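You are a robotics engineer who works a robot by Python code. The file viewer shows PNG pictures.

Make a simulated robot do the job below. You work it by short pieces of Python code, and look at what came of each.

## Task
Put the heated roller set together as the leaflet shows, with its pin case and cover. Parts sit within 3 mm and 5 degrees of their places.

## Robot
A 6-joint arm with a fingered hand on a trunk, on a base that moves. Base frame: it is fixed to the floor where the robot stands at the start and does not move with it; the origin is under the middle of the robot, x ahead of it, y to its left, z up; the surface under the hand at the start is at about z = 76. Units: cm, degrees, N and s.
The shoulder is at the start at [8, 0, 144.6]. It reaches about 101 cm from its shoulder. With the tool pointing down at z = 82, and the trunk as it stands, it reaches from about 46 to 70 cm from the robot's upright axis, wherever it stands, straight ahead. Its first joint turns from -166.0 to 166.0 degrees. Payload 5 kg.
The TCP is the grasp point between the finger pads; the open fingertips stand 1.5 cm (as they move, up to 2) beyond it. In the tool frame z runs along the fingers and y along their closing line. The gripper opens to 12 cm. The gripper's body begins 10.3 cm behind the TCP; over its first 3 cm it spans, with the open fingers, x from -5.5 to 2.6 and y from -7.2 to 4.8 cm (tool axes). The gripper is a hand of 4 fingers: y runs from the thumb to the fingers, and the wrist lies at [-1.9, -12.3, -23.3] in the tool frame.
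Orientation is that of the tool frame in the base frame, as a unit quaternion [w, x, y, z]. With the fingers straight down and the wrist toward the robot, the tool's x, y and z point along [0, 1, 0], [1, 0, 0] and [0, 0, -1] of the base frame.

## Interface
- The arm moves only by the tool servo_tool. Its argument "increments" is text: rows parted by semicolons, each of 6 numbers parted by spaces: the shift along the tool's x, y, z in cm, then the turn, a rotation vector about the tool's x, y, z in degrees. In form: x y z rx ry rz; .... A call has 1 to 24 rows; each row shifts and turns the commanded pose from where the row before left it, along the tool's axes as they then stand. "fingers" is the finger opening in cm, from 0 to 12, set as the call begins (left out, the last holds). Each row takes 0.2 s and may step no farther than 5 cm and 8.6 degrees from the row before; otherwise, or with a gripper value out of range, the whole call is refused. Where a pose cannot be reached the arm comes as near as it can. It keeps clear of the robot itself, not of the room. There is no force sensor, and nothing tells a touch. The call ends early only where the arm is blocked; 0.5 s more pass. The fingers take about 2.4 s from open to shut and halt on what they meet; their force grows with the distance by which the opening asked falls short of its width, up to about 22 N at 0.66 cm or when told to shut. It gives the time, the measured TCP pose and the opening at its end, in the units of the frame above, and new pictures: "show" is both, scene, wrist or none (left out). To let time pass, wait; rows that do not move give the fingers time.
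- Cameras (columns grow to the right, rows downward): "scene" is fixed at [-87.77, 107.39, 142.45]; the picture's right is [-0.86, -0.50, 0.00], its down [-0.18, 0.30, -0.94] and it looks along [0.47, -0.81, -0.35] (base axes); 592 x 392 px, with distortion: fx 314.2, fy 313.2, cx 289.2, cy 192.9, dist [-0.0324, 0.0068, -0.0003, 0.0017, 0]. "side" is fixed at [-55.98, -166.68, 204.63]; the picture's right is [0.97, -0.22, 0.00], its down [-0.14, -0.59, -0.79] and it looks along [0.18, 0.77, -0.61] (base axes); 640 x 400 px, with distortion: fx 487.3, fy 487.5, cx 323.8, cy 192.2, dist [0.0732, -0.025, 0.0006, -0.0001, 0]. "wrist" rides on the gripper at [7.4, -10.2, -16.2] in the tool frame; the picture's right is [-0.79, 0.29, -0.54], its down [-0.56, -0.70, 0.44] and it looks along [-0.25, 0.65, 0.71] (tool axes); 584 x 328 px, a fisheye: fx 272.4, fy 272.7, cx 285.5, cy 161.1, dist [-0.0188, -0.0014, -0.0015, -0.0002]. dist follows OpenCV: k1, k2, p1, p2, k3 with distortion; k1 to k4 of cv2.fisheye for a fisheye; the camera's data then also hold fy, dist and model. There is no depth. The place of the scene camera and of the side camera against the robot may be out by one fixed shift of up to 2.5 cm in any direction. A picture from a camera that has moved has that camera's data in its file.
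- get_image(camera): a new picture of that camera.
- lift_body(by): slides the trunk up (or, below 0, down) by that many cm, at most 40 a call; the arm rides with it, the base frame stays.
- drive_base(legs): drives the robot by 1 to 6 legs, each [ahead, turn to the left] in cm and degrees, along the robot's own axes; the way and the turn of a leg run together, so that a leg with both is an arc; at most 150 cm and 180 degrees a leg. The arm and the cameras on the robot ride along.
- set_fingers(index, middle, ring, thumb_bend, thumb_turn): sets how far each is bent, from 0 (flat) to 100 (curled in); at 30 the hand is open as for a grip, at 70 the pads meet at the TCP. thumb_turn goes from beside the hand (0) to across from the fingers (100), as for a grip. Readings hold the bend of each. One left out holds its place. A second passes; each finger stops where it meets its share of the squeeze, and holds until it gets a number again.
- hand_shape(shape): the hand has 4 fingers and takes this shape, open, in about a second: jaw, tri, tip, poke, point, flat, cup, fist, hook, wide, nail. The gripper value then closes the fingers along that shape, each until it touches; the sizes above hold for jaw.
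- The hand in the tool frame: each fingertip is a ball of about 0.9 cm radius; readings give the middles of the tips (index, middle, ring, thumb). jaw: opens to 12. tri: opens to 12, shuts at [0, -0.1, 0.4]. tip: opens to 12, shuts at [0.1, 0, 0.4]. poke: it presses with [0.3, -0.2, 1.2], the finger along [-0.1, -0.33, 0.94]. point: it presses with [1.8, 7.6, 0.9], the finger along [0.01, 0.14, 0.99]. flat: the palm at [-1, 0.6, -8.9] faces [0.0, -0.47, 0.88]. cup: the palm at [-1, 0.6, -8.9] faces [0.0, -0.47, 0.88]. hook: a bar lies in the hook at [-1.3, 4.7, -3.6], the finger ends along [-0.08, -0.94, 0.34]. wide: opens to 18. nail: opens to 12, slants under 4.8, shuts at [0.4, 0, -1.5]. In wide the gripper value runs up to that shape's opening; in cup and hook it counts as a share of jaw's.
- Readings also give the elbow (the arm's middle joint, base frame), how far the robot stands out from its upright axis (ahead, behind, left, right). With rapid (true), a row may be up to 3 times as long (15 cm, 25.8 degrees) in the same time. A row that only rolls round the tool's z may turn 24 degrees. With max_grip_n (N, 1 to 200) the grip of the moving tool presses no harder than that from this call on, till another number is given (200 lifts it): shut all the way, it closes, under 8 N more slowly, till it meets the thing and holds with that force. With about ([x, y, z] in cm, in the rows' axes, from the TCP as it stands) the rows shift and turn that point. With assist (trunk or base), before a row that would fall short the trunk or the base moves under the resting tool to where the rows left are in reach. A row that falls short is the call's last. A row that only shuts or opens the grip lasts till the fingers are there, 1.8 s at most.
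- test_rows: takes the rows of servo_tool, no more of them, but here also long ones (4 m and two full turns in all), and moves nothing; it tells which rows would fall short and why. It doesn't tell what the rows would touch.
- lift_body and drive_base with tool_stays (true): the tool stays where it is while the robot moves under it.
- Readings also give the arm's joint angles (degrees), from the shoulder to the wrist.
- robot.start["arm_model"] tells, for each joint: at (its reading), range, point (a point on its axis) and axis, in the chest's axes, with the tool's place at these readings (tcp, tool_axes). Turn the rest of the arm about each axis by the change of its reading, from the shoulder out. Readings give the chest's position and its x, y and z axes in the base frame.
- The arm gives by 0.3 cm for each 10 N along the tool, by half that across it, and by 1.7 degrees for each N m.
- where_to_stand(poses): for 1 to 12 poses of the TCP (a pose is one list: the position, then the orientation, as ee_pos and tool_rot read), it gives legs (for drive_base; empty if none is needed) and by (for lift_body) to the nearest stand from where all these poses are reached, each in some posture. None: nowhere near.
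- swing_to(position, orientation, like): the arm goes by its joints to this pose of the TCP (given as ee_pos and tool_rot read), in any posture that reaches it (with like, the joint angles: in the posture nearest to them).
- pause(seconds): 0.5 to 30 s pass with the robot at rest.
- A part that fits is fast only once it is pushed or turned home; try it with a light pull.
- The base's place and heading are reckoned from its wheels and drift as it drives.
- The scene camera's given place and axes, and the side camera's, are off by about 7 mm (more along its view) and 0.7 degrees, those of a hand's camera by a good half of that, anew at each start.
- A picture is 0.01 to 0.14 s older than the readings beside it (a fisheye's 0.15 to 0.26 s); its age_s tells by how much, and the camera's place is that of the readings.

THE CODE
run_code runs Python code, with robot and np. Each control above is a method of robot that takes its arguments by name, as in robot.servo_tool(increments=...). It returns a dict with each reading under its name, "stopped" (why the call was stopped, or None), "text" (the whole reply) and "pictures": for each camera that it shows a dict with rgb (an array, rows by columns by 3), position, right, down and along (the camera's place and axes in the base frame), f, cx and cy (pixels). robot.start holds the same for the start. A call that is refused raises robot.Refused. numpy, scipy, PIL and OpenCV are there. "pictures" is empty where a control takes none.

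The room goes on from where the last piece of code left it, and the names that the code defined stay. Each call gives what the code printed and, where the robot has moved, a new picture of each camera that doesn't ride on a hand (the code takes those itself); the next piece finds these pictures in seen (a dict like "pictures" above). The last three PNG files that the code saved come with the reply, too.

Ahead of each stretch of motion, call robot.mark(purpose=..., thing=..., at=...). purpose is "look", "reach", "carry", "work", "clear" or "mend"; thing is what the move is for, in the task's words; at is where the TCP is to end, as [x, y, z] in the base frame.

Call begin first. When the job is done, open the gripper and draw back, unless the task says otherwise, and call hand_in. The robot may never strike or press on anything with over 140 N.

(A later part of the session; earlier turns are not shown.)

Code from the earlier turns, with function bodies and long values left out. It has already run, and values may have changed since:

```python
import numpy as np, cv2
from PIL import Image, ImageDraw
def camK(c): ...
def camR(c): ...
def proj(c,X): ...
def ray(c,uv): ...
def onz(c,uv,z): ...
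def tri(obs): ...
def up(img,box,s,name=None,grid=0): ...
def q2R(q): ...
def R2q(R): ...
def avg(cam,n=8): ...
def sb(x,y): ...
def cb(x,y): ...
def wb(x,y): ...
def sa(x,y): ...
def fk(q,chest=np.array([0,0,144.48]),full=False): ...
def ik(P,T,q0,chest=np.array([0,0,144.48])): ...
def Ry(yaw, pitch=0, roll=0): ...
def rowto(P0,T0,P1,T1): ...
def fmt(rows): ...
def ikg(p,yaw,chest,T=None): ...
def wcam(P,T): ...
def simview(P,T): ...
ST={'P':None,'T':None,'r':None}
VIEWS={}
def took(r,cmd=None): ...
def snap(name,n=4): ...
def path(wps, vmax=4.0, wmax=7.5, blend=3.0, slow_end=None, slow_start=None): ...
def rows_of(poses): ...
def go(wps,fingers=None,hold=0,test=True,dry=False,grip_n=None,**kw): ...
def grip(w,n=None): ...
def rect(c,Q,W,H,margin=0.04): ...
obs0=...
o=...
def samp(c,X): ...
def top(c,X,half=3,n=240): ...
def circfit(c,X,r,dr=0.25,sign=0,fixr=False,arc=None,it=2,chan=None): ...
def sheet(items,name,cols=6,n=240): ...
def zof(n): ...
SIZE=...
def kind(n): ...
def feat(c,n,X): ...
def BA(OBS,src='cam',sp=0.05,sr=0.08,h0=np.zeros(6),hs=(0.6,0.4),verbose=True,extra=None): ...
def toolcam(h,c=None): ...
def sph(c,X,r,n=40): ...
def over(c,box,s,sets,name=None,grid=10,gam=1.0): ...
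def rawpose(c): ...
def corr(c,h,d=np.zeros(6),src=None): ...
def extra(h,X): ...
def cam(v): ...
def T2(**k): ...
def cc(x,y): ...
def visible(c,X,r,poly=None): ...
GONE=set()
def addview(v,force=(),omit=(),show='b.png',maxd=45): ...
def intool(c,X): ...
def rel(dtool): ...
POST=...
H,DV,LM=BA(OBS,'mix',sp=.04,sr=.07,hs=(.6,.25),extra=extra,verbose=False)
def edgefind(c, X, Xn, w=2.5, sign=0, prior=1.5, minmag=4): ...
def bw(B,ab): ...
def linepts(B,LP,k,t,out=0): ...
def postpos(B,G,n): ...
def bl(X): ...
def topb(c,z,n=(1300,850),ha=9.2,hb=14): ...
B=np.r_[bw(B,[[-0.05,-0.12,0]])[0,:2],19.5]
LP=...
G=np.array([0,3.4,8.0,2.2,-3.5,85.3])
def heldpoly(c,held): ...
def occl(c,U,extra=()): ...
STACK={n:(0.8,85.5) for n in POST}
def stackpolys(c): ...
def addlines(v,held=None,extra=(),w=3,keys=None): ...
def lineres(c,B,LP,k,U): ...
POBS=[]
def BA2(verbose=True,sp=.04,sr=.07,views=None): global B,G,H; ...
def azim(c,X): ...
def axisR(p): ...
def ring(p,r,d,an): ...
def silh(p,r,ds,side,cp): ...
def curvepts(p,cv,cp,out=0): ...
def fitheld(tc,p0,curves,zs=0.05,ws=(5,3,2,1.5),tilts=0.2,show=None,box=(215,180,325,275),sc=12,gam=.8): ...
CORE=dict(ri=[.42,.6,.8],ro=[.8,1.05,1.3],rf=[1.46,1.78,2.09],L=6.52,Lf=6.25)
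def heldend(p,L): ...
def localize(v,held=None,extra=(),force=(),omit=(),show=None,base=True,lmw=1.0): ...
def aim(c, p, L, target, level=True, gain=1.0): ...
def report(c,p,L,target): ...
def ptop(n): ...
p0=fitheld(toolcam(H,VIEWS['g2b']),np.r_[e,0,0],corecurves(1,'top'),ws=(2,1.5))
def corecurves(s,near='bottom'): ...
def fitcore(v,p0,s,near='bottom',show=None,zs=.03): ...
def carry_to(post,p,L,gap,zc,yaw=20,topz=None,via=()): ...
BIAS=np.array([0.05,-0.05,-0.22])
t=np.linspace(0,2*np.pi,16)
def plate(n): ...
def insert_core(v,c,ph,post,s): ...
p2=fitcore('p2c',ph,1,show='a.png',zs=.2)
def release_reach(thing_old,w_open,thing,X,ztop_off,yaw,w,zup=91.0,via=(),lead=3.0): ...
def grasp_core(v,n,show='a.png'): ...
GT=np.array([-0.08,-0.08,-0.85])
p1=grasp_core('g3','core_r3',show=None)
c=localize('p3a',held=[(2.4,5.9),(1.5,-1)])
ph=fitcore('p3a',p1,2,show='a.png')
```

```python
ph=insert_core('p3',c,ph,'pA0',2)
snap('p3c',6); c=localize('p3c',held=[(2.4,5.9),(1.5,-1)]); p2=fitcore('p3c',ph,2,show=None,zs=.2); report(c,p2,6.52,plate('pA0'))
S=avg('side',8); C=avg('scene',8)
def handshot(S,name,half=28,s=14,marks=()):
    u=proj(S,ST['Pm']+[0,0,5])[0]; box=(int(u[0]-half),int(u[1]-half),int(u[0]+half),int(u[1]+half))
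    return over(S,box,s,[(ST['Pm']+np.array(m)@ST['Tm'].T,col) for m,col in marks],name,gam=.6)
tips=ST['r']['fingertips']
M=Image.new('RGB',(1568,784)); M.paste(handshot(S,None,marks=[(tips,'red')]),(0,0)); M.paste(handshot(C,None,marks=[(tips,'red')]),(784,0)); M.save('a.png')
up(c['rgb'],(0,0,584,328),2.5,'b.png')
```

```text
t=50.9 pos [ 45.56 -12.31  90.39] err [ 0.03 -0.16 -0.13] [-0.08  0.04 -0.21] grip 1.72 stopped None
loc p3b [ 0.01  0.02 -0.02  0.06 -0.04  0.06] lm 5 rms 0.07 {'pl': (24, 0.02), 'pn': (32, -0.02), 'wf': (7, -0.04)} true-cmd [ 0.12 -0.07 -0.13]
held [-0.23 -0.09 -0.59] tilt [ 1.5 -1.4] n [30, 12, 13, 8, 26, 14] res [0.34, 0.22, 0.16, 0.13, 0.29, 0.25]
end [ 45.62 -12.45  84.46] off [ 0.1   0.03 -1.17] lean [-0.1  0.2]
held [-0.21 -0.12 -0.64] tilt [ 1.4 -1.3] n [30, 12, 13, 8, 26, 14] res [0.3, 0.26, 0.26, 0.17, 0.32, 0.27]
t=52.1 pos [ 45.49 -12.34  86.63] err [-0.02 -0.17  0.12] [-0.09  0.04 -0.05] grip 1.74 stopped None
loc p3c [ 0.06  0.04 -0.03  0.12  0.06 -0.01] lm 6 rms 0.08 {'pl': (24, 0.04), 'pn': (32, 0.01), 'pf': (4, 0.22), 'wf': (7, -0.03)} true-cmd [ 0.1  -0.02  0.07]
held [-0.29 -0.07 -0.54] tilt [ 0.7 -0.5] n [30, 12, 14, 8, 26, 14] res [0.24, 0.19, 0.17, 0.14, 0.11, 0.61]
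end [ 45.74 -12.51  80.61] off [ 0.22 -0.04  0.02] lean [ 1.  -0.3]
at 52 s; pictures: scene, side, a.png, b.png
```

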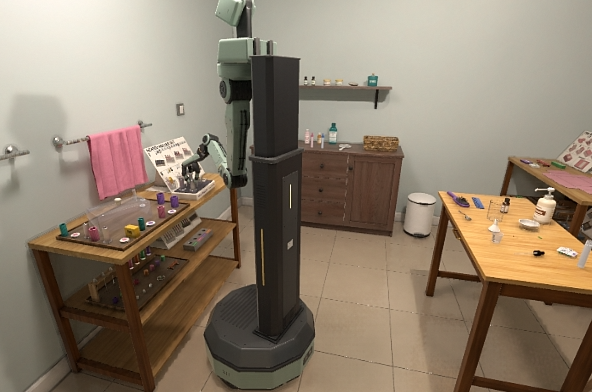

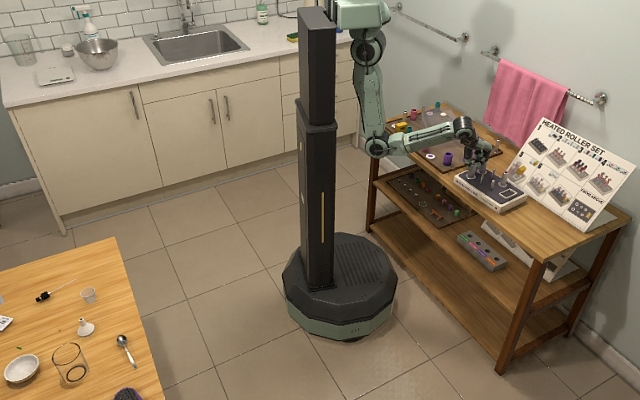

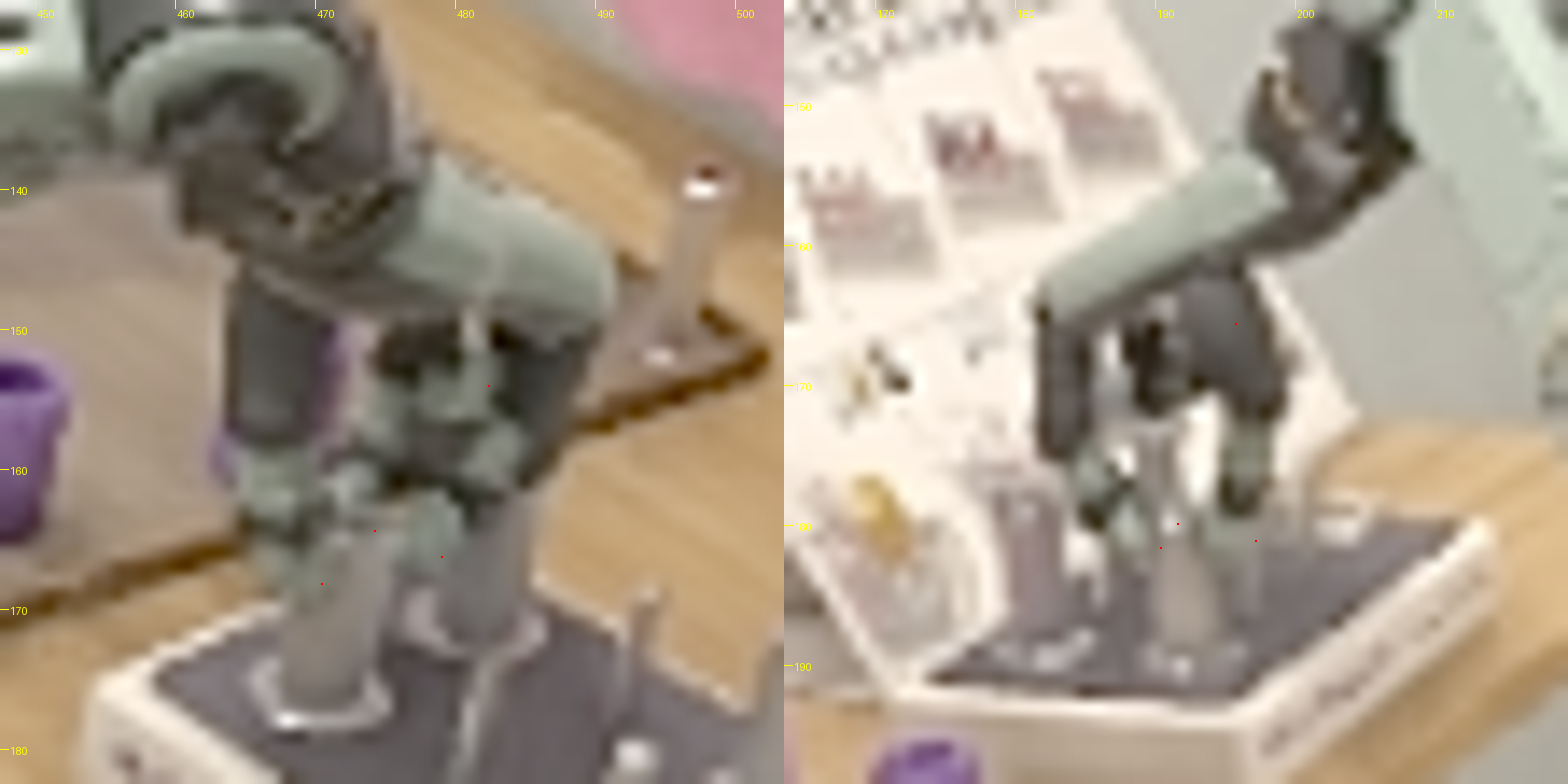

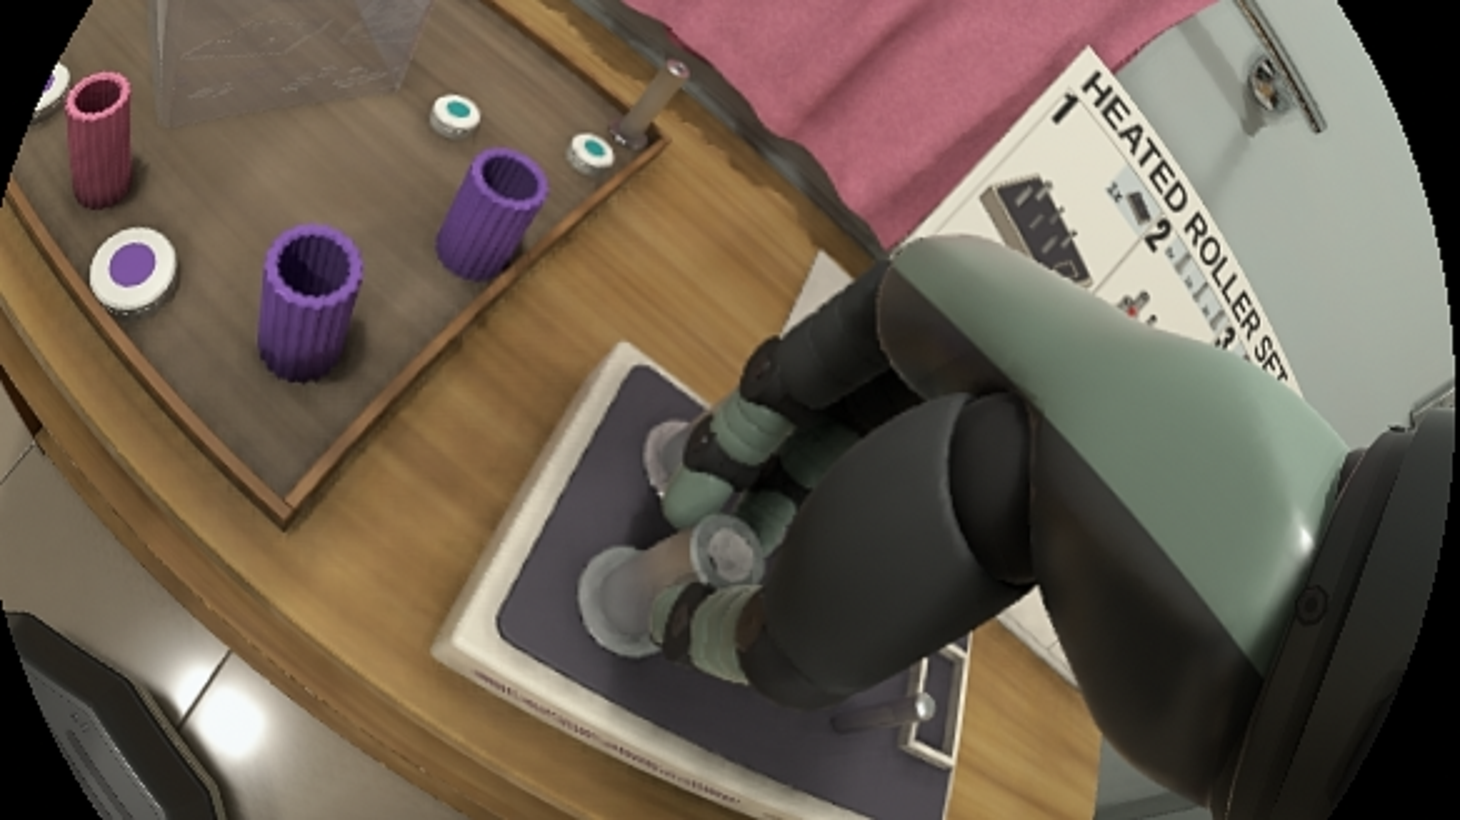

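```python
ims=[]
for v in ['p3c','p1f','g1a']:
    tc=toolcam(H,VIEWS[v]); tips=VIEWS[v]['read']['fingertips']; print(v,tips)
    for xs in [2.0,0.9]:
        yy,zz=np.meshgrid(np.linspace(-8,8,480),np.linspace(-10,3,390)); Gd=np.stack([np.full_like(yy,xs),yy,zz],-1)
        uv=proj(tc,Gd.reshape(-1,3)).reshape(390,480,2).astype(np.float32)
        im=Image.fromarray((255*(np.clip(cv2.remap(tc['rgb'].astype(np.float32),uv[...,0],uv[...,1],cv2.INTER_CUBIC),0,255)/255)**.6).astype(np.uint8)); d=ImageDraw.Draw(im)
        for y in range(-8,9):
            for z in range(-10,4): px,py=(y+8)*479/16,(z+10)*389/13; d.rectangle([px-1,py-1,px,py],fill=(255,0,0) if y%5 or z%5 else (0,255,0))
        d.text((3,3),'%s x=%.1f'%(v,xs),fill=(255,255,0)); ims.append(im)
M=Image.new('RGB',(1440,780))
for i,im in enumerate(ims): M.paste(im,(480*(i//2),390*(i%2)))
M.save('a.png')
print('towel',T2(vA=(792,297),vB=(538,60),g1a=(693,127)),T2(vB=(838,283),p1a=(768,332)))
```

```text
p3c [[1.17, 1.38, 0.53], [-1.14, 1.72, 0.35], [-3.35, -0.55, -7.8], [-0.08, -2.21, 0.37]]
p1f [[1.12, 2.99, 0.43], [-1.11, 3.0, 0.51], [-3.29, -0.86, -6.75], [0.04, -3.24, 0.32]]
g1a [[1.1, 3.35, 0.53], [-1.03, 3.39, 0.46], [-3.35, -0.79, -6.5], [-0.04, -3.53, 0.34]]
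towel (array([71.32, 26.98, 83.09]), array([-0.1, -0.1, -0.3, -0.3,  0.5,  0.4])) (array([88.58, -3.87, 75.38]), array([-0.1,  5.7,  0.7, -6.2]))
at 52 s; pictures: a.png
```

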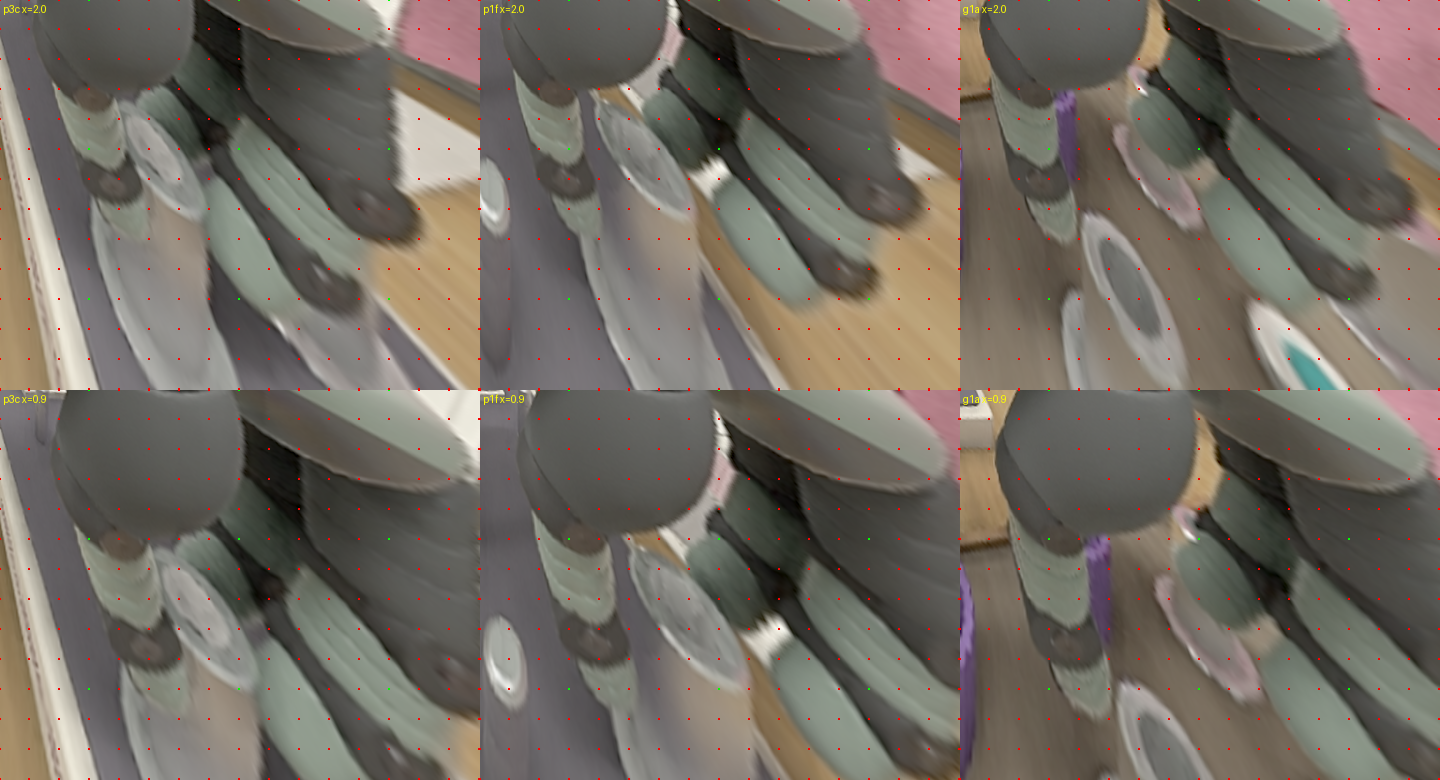

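```python
src12=r'''
def handspheres(w):
    yf=w/2+0.9; yt=-(w/2+1.05); S=[]
    def cap(a,b,ra,rb,n=6):
        for t in np.linspace(0,1,n): S.append(np.r_[np.array(a)*(1-t)+np.array(b)*t,ra*(1-t)+rb*t])
    for x in (1.12,-1.12):
        t=np.array([x,yf,.48]); d=t+[0,1.25,-1.3]; p=t+[0,2.75,-3.7]; cap(t,d,.9,1.0); cap(d,p,1.0,1.1); cap(p,[x,3.4,-8.5],1.1,1.3)
    t=np.array([0,yt,.33]); d=t+[0,-1.0,-1.8]; p=t+[0,-1.5,-5.3]; cap(t,d,.95,1.1); cap(d,p,1.1,1.35); cap(p,[0,-2.5,-10],1.6,2.0)
    cap([-3.4,2.5,-4.3],[-3.4,-.3,-4.9],1.1,1.0)
    return np.array(S)
def dcyl(Q,cx,cy,r,z0,z1):
    a=np.hypot(Q[:,0]-cx,Q[:,1]-cy)-r; b=np.maximum(Q[:,2]-z1,z0-Q[:,2])
    return np.hypot(np.maximum(a,0),np.maximum(b,0))+np.minimum(np.maximum(a,b),0)
def dbox(Q,cx,cy,yaw,ha,hb,z0,z1):
    t=np.radians(yaw); dx,dy=Q[:,0]-cx,Q[:,1]-cy; a=np.abs(dx*np.cos(t)+dy*np.sin(t))-ha; b=np.abs(-dx*np.sin(t)+dy*np.cos(t))-hb; z=np.maximum(Q[:,2]-z1,z0-Q[:,2])
    return np.linalg.norm(np.maximum(np.c_[a,b,z],0),axis=1)+np.minimum(np.maximum(np.maximum(a,b),z),0)
RR=[1.25,1.58,1.9]; RC=[1.5,1.8,2.1]
def obstacles(gone=(),stack=None):
    O={}
    for n,X in LM.items():
        if n in GONE or n in gone: continue
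        r={'core':CORE['ro'],'roller':RR,'cap':RC}[kind(n)][SIZE[n]]; O[n]=(dcyl,X[0],X[1],r,76.8,X[2])
    if 'cover' not in GONE and 'cover' not in gone: O['cover']=(dbox,50.6,30,-9.3,7.7,12.6,76.8,85.6)
    if 'case' not in GONE and 'case' not in gone: O['case']=(dbox,32.3,36.3,CASEYAW[0],2.9,1.6,76.8,81.5)
    O['towel']=(dbox,76.6+1,8.3,15.2,1.4,19.5,82.5,117)
    tc=np.array([48.9,26.7]); u=np.array([np.cos(np.radians(15.3)),np.sin(np.radians(15.3))]); v=np.array([-u[1],u[0]])
    for k,(d,ha,hb) in dict(rim_n=(-17.85*u,.25,25),rim_f=(17.85*u,.25,25),rim_l=(24.9*v,18,.25),rim_r=(-24.9*v,18,.25)).items(): O[k]=(dbox,*(tc+d),15.3,ha,hb,76,77.55)
    for n,lv in (stack or {}).items():
        p=postpos(B,G,n); s=SIZE[n]
        O[n]=(dcyl,p[0],p[1],CORE['ro'][s] if lv>=1 else .7,80.5,87.15 if lv>=1 else 85.6)
        if lv>=2: O[n+'r']=(dcyl,p[0],p[1],RR[s],80.5,86.4)
        if lv>=3: O[n+'c']=(dcyl,p[0],p[1],RC[s],86.4,87.7)
    return O
CASEYAW=[10]
def clear(P,T,w,O):
    S=handspheres(w); Q=np.array(P)+S[:,:3]@T.T
    d={n:(o[0](Q,*o[1:])-S[:,3]).min() for n,o in O.items()}; n=min(d,key=d.get); return d[n],n
def reachok(P,yaw,ch=np.array([-8.1,-.1,137.57])):
    q,e=ikg(P,yaw,ch); el=fk(q,ch,True)[2][3]
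    return e<.01 and q[3]>14 and q[3]<145 and q[5]>-113 and el[0]-ch[0]>2.2
def scan(name,P,w,O,yaws=range(-60,91,10),zc=94.5):
    s=''
    for y in yaws:
        d,n=clear(P,Ry(y),w,O); ok=reachok(P,y) and reachok(np.r_[P[:2],zc],y)
        s+=' %d:%.1f%s'%(y,d,'' if ok else 'X')
    print(name,s)
'''
exec(src12)
cA=cam('vA')
for z in [80.8,81.3,81.8]: print(z,[onz(cA,wb(*obs0['vA']['case%d'%i]),z).round(2).tolist() for i in range(4)])
for n in ['core_r4','core_l1','core_l2']:
    scan(n,LM[n]-[0,0,.85],[3.4,3.8,4.2][SIZE[n]],obstacles(gone=[n]))
st={n:1 for n in POST}
for n in ['pB1','pA1','pA2']:
    scan(n,np.r_[postpos(B,G,n)[:2],86.3],[3.0,3.4,3.8][SIZE[n]],obstacles(stack={k:v for k,v in st.items() if k!=n}))
```

```text
80.8 [[34.74, 38.33, 80.8], [35.17, 35.62, 80.8], [30.0, 34.64, 80.8], [29.19, 37.47, 80.8]]
81.3 [[34.62, 38.18, 81.3], [35.04, 35.52, 81.3], [29.94, 34.55, 81.3], [29.15, 37.34, 81.3]]
81.8 [[34.49, 38.04, 81.8], [34.9, 35.41, 81.8], [29.89, 34.46, 81.8], [29.11, 37.21, 81.8]]
core_r4  -60:2.6 -50:1.8 -40:1.1 -30:0.5 -20:0.0 -10:-0.3 0:-0.4 10:-0.4 20:-0.4 30:-0.4 40:-0.3 50:0.0 60:0.5 70:0.8 80:0.9X 90:1.1X
core_l1  -60:-1.4X -50:-1.0 -40:-0.5 -30:0.2 -20:0.3 -10:-0.0 0:-0.2 10:-0.2 20:0.0 30:0.4 40:0.0 50:-0.4 60:-0.7 70:-0.8 80:-0.9 90:-0.9
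core_l2  -60:2.4X -50:1.9X -40:1.5X -30:1.0X -20:0.5 -10:0.1 0:-0.1 10:-0.1 20:0.2 30:-0.1 40:-0.1 50:0.1 60:0.5 70:1.1 80:1.6 90:2.2
pB1  -60:-0.4 -50:-0.4 -40:-0.0 -30:0.5 -20:1.1 -10:1.7 0:1.8 10:1.5 20:1.4 30:1.6 40:1.9 50:1.6 60:0.9 70:0.3X 80:-0.2X 90:-0.4X
pA1  -60:-0.4 -50:-0.4 -40:-0.0 -30:0.5 -20:1.1 -10:1.2 0:0.9 10:0.9 20:1.1 30:0.9 40:0.9 50:1.2X 60:0.9X 70:0.3X 80:-0.2X 90:-0.4X
pA2  -60:0.3 -50:0.7 -40:1.2 -30:1.8 -20:1.4 -10:0.8 0:0.5 10:0.5 20:0.8 30:0.5 40:0.5 50:0.9 60:1.3X 70:0.7X 80:0.1X 90:-0.3X
at 52 s; pictures: none, as the robot has not moved
```

```python
GT=np.array([-0.08,-0.12,-0.75])
release_reach('thick core',3.6,'thin core',LM['core_r4'],3.0,-48,3.3,zup=91.0)
snap('g4a',6); c=localize('g4a',force=['core_r4'],base=False,show='b.png'); up(c['rgb'],(0,0,584,328),2.5,'a.png')
X=feat(c,'core_r4',LM['core_r4'])[0]; print((X-LM['core_r4']).round(2),intool(c,X))
p0=fitheld(toolcam(H,VIEWS['g4a']),np.r_[intool(c,X),0,0],corecurves(0,'top'),ws=(2,1.5),show='c.png',box=(200,190,310,285))
```

```text
t=53.6 pos [ 45.61 -12.3   86.43] err [ 0.1  -0.13 -0.08] [-0.09  0.04 -0.12] grip 3.53 stopped None
  tips [[1.2, 2.67, 0.51], [-1.18, 2.73, 0.42], [-3.29, -0.61, -6.7], [0.06, -2.91, 0.42]] [58.0, 58.0, 96.0, 59.0, 100.0]
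t=57.1 pos [69.63  8.66 86.45] err [ 0.   -0.11 -0.21] [ 0.02  0.25 -0.06] grip 3.52 stopped None
loc g4a [0. 0. 0. 0. 0. 0.] lm 0 rms 0.0 {} true-cmd [ 0.02 -0.17 -0.16]
[0.08 0.04 0.  ] [ 0.20279954 -0.04031123  3.06416619]
held [0.31 0.07 3.07] tilt [0.4 0.5] n [30, 12, 14, 8, 26, 14] res [0.53, 0.2, 0.4, 0.2, 0.31, 0.73]
at 57 s; pictures: scene, side, b.png, a.png, c.png
```

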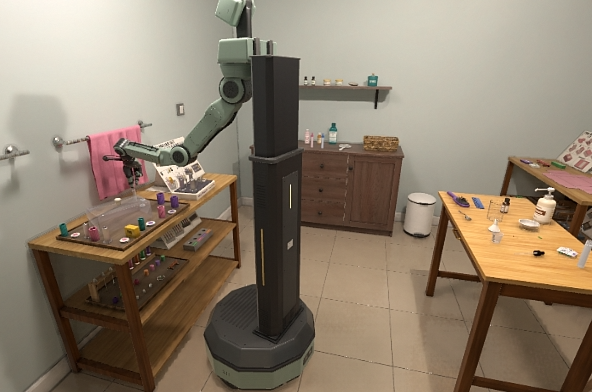

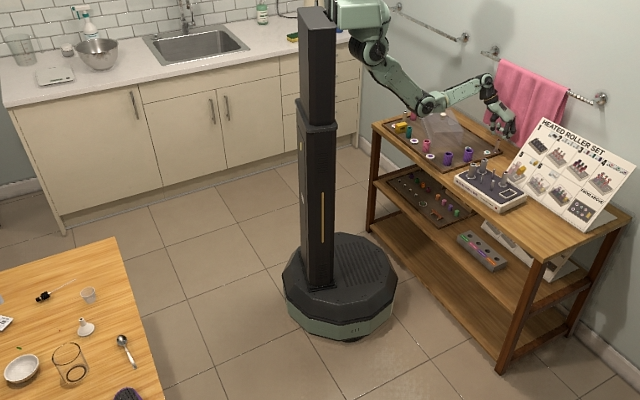

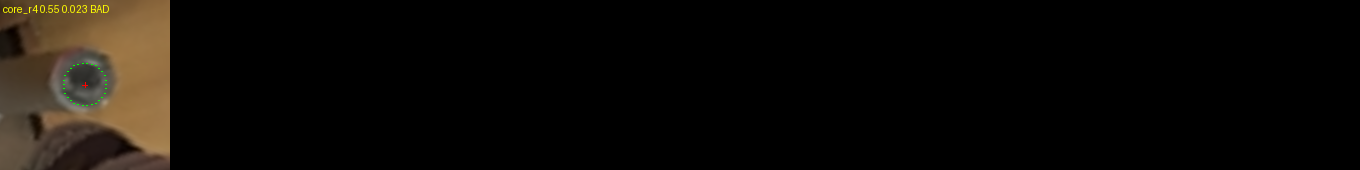

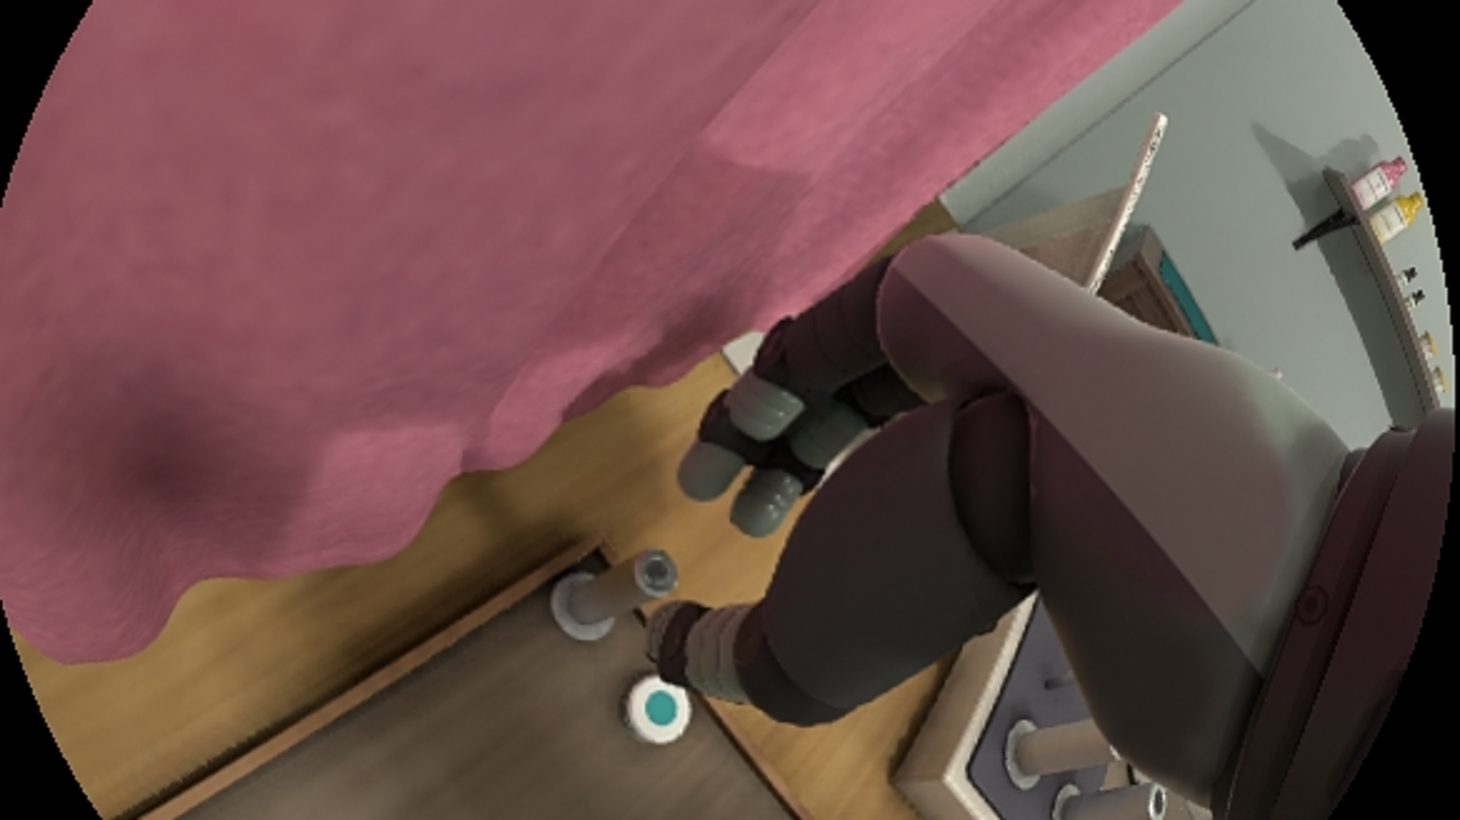

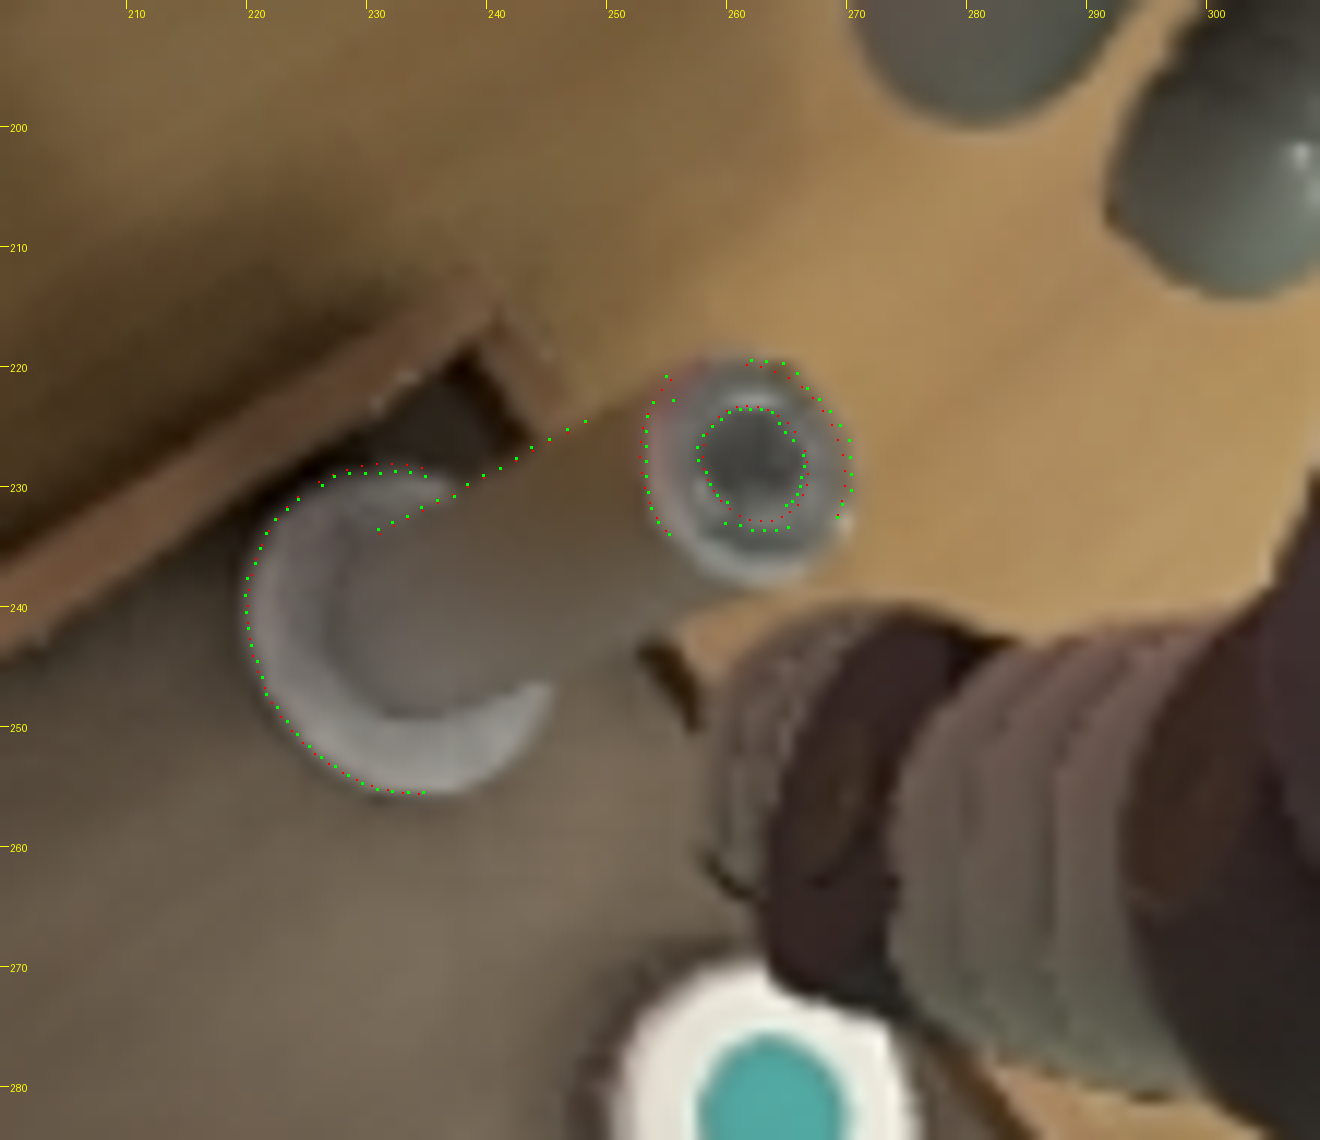

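```python
hem=[onz(c,wb(*u),83.1) for u in [(100,665),(390,558),(500,470),(565,420),(660,385),(722,345)]]
print([(h_.round(1).tolist(),round(float((h_[:2]-[20.3,50.7])@[.966,.26]),1)) for h_ in hem])
Pg=c['Pt']+c['Tt']@(p0[:3]-GT); S=handspheres(3.4); Q=Pg+S[:,:3]@c['Tt'].T
vmaxh=((Q[:,:2]-[20.3,50.7])@[.966,.26]+S[:,3]).max(); print('hand v',vmaxh)
assert vmaxh<min((h_[:2]-[20.3,50.7])@[.966,.26] for h_ in hem[2:])
def grasp2(v,n,p0,curves,show=None,n_grip=8):
    go([(rel(p0[:3]-GT),ST['T'])],vmax=1.6,hold=2)
    snap(v+'b',6); c=localize(v+'b',base=False,omit=[n]); z=intool(c,LM[n])[2]
    p0=fitheld(toolcam(H,VIEWS[v+'b']),np.r_[GT[:2],z,0,0],curves,ws=(4,2.5,1.5),tilts=.01,zs=.02,show=show)
    assert np.hypot(*(p0[:2]-GT[:2]))<.25
    grip(0,n_grip); snap(v+'c',6); GONE.add(n); return p0
p0=grasp2('g4','core_r4',p0,corecurves(0,'top'))
p1=fitcore('g4c',np.r_[GT[:2],p0[2],0,0],0,'top',show='a.png')
```

```text
[([71.5, 26.7, 83.1], 43.3), ([72.7, 17.1, 83.1], 41.9), ([74.6, 12.8, 83.1], 42.6), ([75.9, 9.8, 83.1], 43.1), ([76.7, 5.3, 83.1], 42.7), ([78.1, 1.3, 83.1], 43.0)]
hand v 41.67285934360682
t=58.2 pos [70.01  8.87 82.56] err [-0.04 -0.02 -0.27] [ 0.02  0.25 -0.06] grip 3.52 stopped None
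loc g4b [0. 0. 0. 0. 0. 0.] lm 0 rms 0.0 {} true-cmd [ 0.03 -0.1  -0.23]
held [-0.14 -0.18 -0.83] tilt [0.4 0.1] n [30, 12, 14, 8, 26, 13] res [0.33, 0.21, 0.35, 0.2, 0.2, 0.34]
t=59.9 pos [69.99  8.88 82.57] err [-0.06 -0.01 -0.26] [ 0.02  0.25 -0.06] grip 0.77 stopped None
  tips [[1.09, 0.94, 0.5], [-1.18, 1.19, 0.51], [-3.3, -0.8, -6.65], [0.03, -1.64, 0.41]] [70.0, 68.0, 96.0, 66.0, 100.0]
held [-0.06 -0.2  -0.83] tilt [-0.2  0.3] n [30, 12, 14, 8, 26, 13] res [0.48, 0.64, 0.22, 0.27, 0.17, 0.33]
at 60 s; pictures: scene, side, a.png
```

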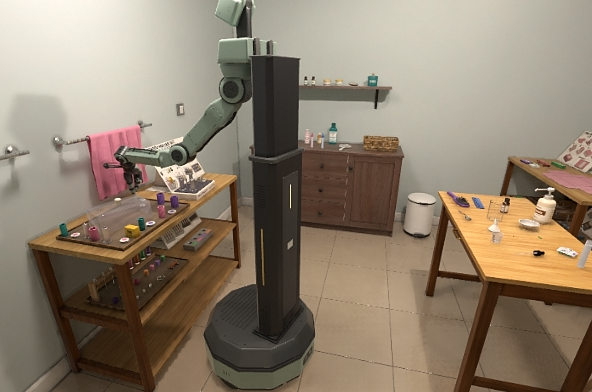

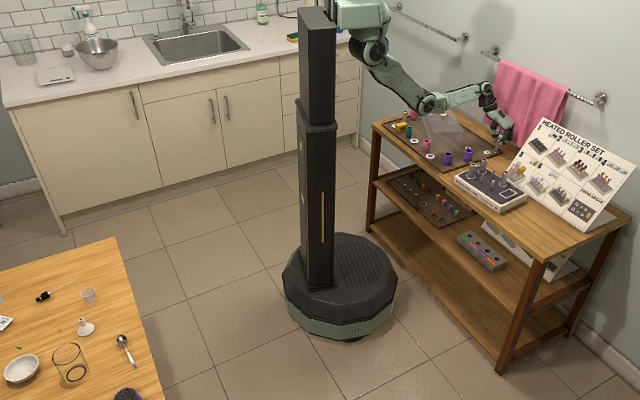

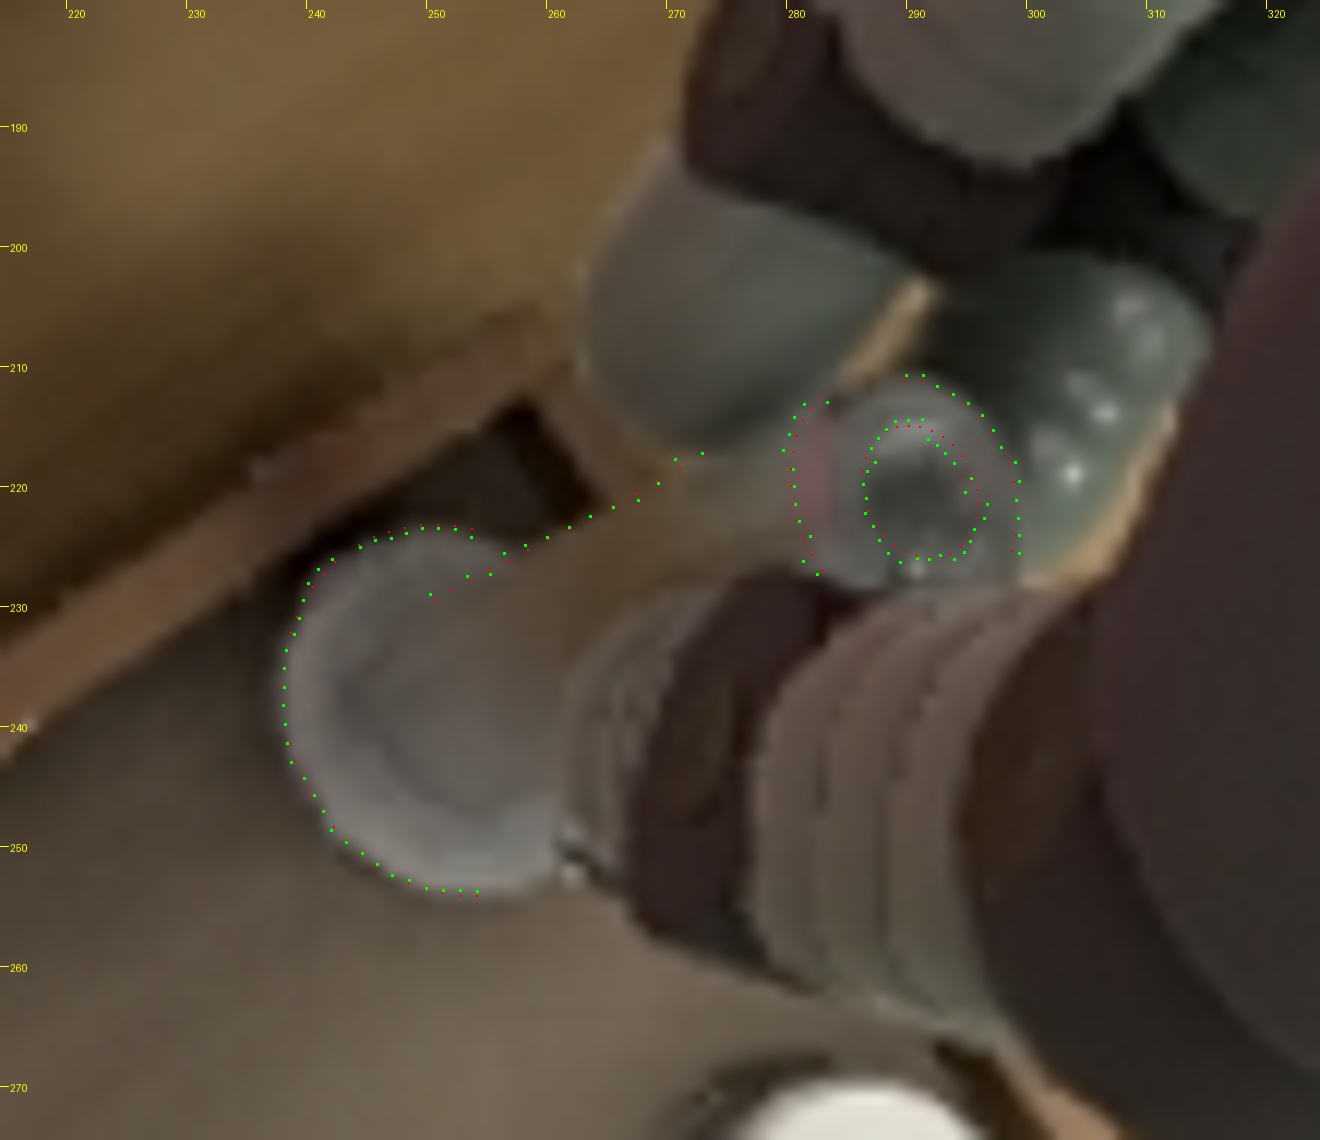

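```python
def carry_to(post,p,L,gap,zc,yaw=20,topz=None,via=(),up_to=None):
    tg=ptop(post)+[0,0,gap]
    if topz is not None: tg[2]=topz+gap
    T=Ry(yaw); Pt=tg-T@heldend(p,L)-BIAS; P=ST['P']
    go([(np.r_[P[:2],zc if up_to is None else up_to],ST['T'])]+list(via)+[(np.r_[Pt[:2],max(zc,Pt[2]+1)],T),(Pt,T)],hold=3,blend=3,slow_start=(0.8,0.8))
BIAS=np.array([0.04,-0.08,-0.2])
robot.mark(purpose='carry',thing='thin core onto the rear thin post',at=[53.9,-15.6,86.2])
carry_to('pB1',p1,6.52,1.1,95,yaw=5,up_to=88,via=[((62,0,95),Ry(-30))])
snap('p4a',6); c=localize('p4a',held=[(1.8,5.9),(1.0,-1)])
ph=fitcore('p4a',p1,0,show='a.png'); report(c,ph,6.52,ptop('pB1'))
t=np.linspace(0,2*np.pi,16)
over(c,(20,100,380,328),4,[(postpos(B,G,n)+np.c_[np.cos(t),np.sin(t),0*t]*[.38,.56,.75][SIZE[n]],'red') for n in POST]+[(plate('pB1')+np.c_[np.cos(t),np.sin(t),0*t]*.38,'lime')],'b.png')
```

```text
t=63.3 pos [ 54.06 -15.41  92.37] err [ 0.04  0.06 -0.25] [ 0.    0.   -0.06] grip 0.61 stopped None
loc p4a [ 0.01 -0.    0.02 -0.07 -0.05  0.04] lm 4 rms 0.04 {'pl': (24, -0.0), 'pf': (7, -0.16), 'wf': (13, 0.1)} true-cmd [ 0.05 -0.03 -0.21]
held [-0.13 -0.05 -0.82] tilt [-0.  -1.4] n [30, 12, 11, 8, 26, 14] res [0.37, 0.36, 0.62, 0.7, 0.13, 0.31]
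end [ 53.86 -15.65  86.72] off [-0.04 -0.01  1.09] lean [-1.4 -0.1]
at 63 s; pictures: scene, side, a.png, b.png
```

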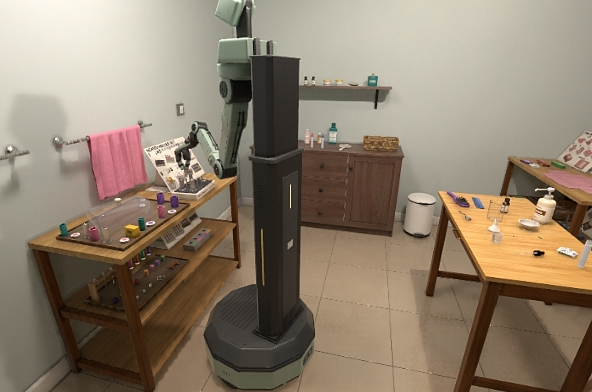

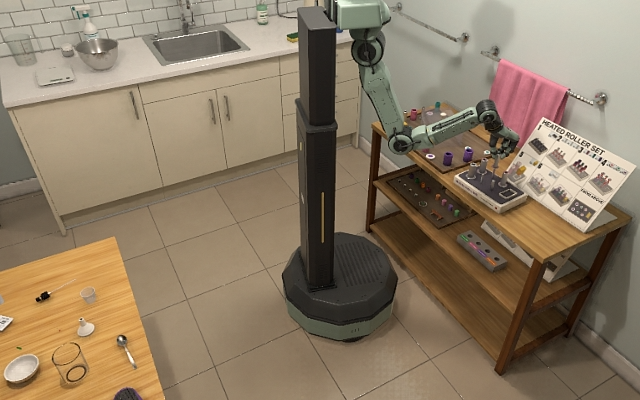

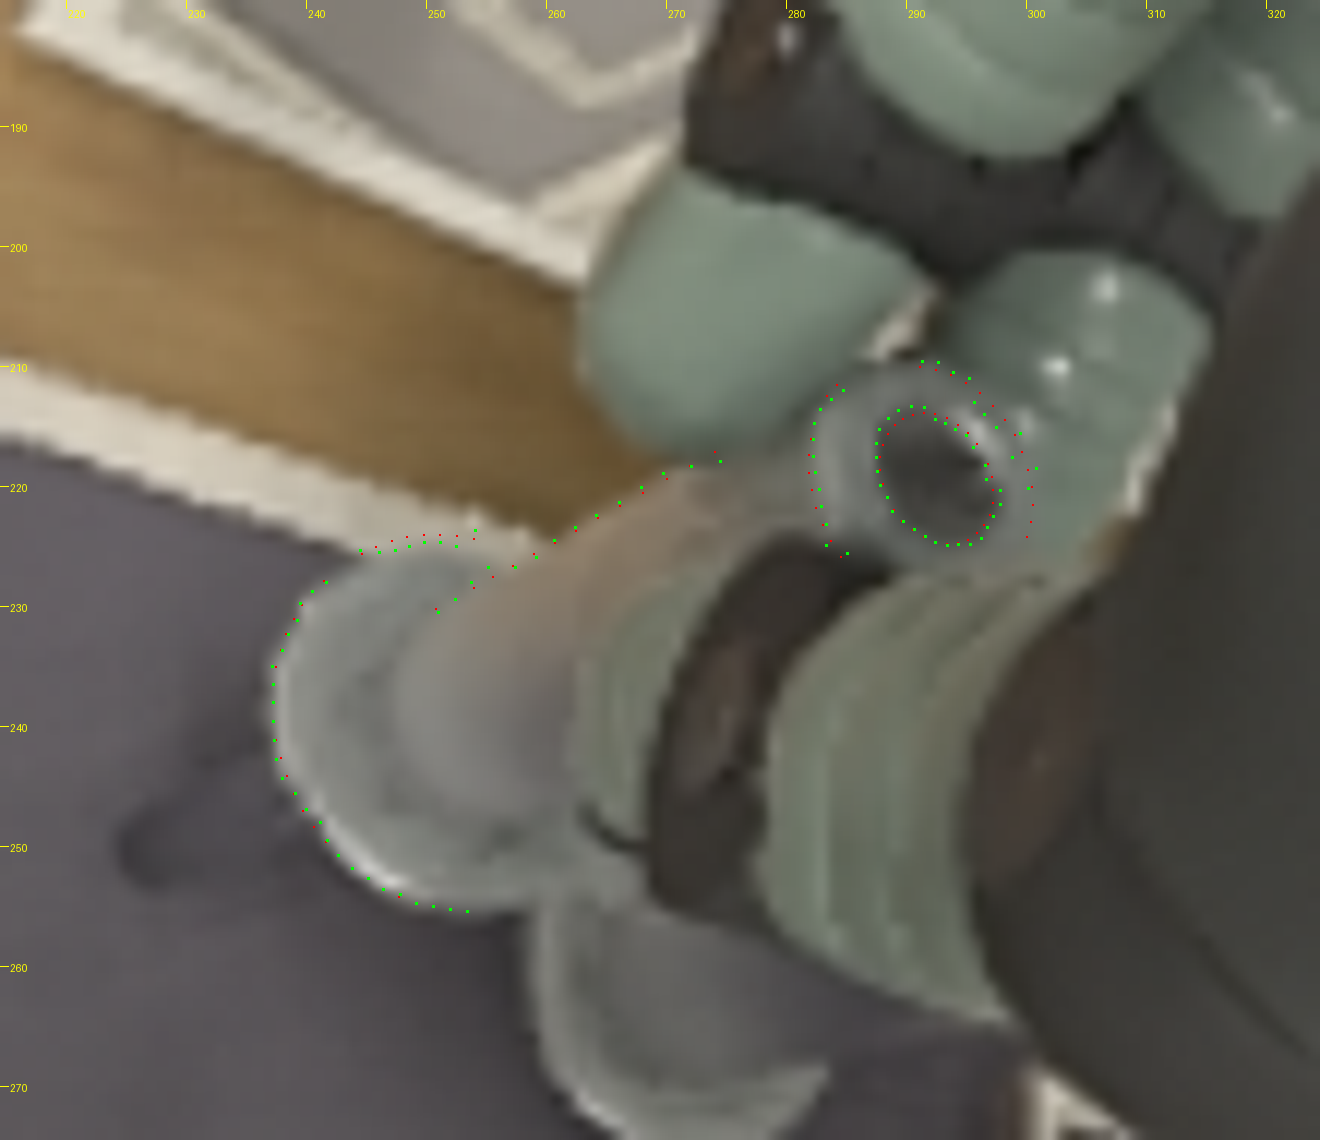

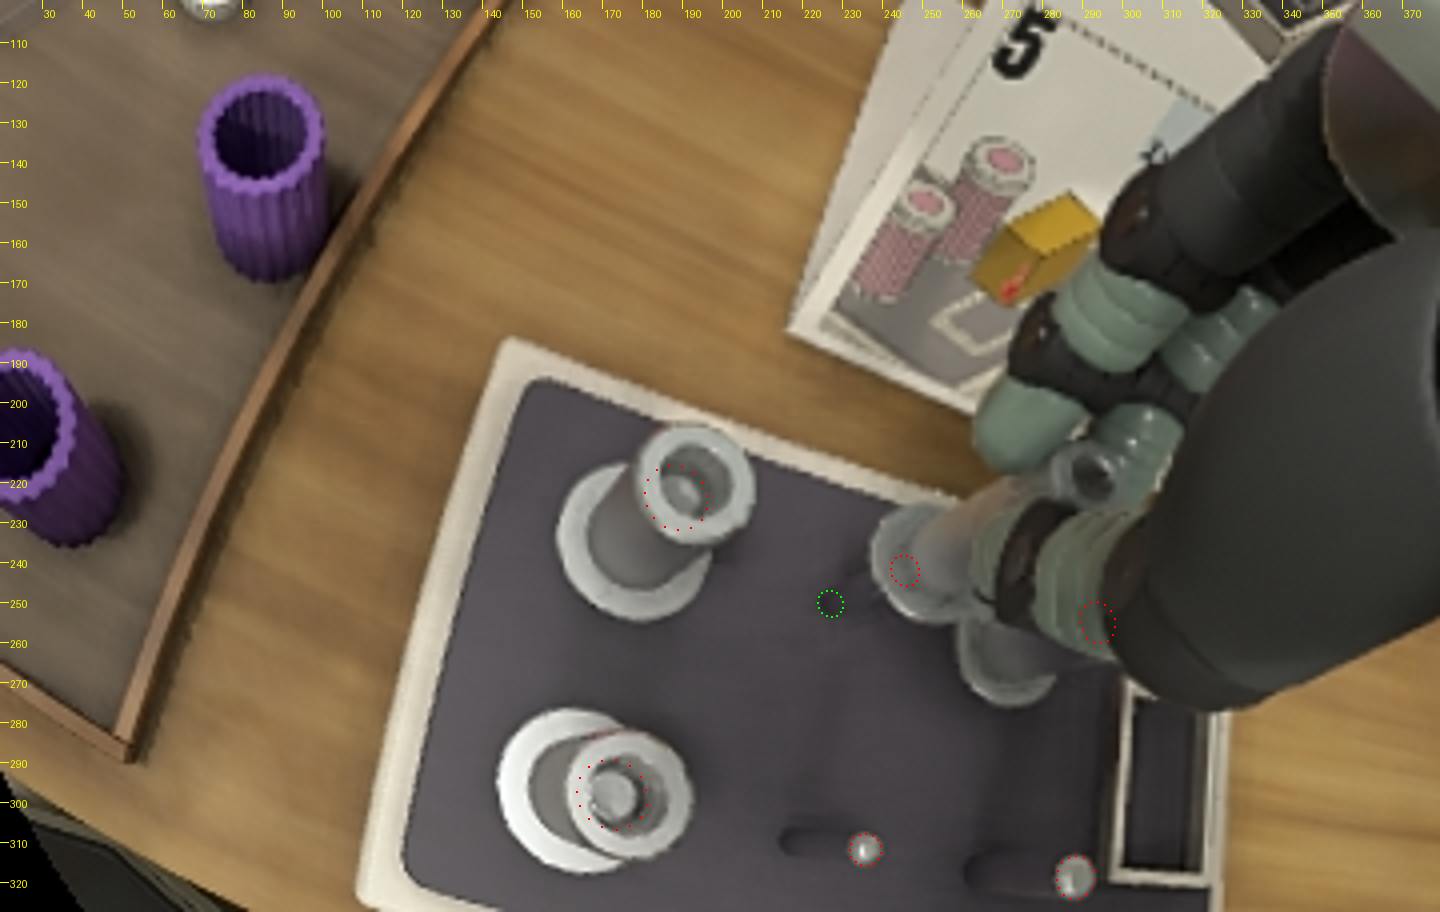

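```python
ph=insert_core('p4',c,ph,'pB1',0)
snap('p4c',6); c=localize('p4c',held=[(1.8,5.9),(1.0,-1)]); p2=fitcore('p4c',ph,0,show=None,zs=.2); o=report(c,p2,6.52,plate('pB1'))
assert abs(o[2])<.35
release_reach('thin core',3.2,'medium core',LM['core_l2'],3.0,75,3.6,zup=92.5,via=[((41,22,93.5),Ry(40))],lead=4)
snap('g5a',6); c=localize('g5a',force=['core_l2'],base=False,show='b.png'); up(c['rgb'],(0,0,584,328),2.5,'a.png')
X=LM['core_l2']; print(intool(c,X))
p0=fitheld(toolcam(H,VIEWS['g5a']),np.r_[intool(c,X),0,0],corecurves(1,'top'),ws=(3,2,1.5),tilts=.01)
```

```text
t=64.8 pos [ 53.92 -15.54  90.37] err [ 0.01 -0.07 -0.07] [ 0.13 -0.18 -0.05] grip 0.61 stopped None
loc p4b [ 0.08  0.07 -0.01  0.    0.04 -0.04] lm 4 rms 0.06 {'pl': (24, -0.0), 'pf': (5, 0.1), 'wf': (10, 0.01)} true-cmd [ 0.07  0.05 -0.17]
held [-0.31  0.23 -0.39] tilt [ 0.1 -2.6] n [30, 12, 14, 8, 26, 12] res [0.24, 0.39, 0.88, 0.15, 0.3, 0.63]
end [ 54.09 -15.69  84.15] off [ 0.19 -0.05 -1.48] lean [-1.2  0.2]
Traceback (most recent call last):
  File "code44", line 2, in <module>
    ph=insert_core('p4',c,ph,'pB1',0)
  File "code36", line 10, in insert_core
    assert np.hypot(o[0],o[1])<.2 and o[2]<-.7 and np.linalg.norm(heldend(p2,6.52)-heldend(ph,6.52))<.3,'check'
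           ^^^^^^^^^^^^^^^^^^^^^^^^^^^^^^^^^^^^^^^^^^^^^^^^^^^^^^^^^^^^^^^^^^^^^^^^^^^^^^^^^^^^^^^^^^^^
AssertionError: check
at 65 s; pictures: scene, side, a.png
```

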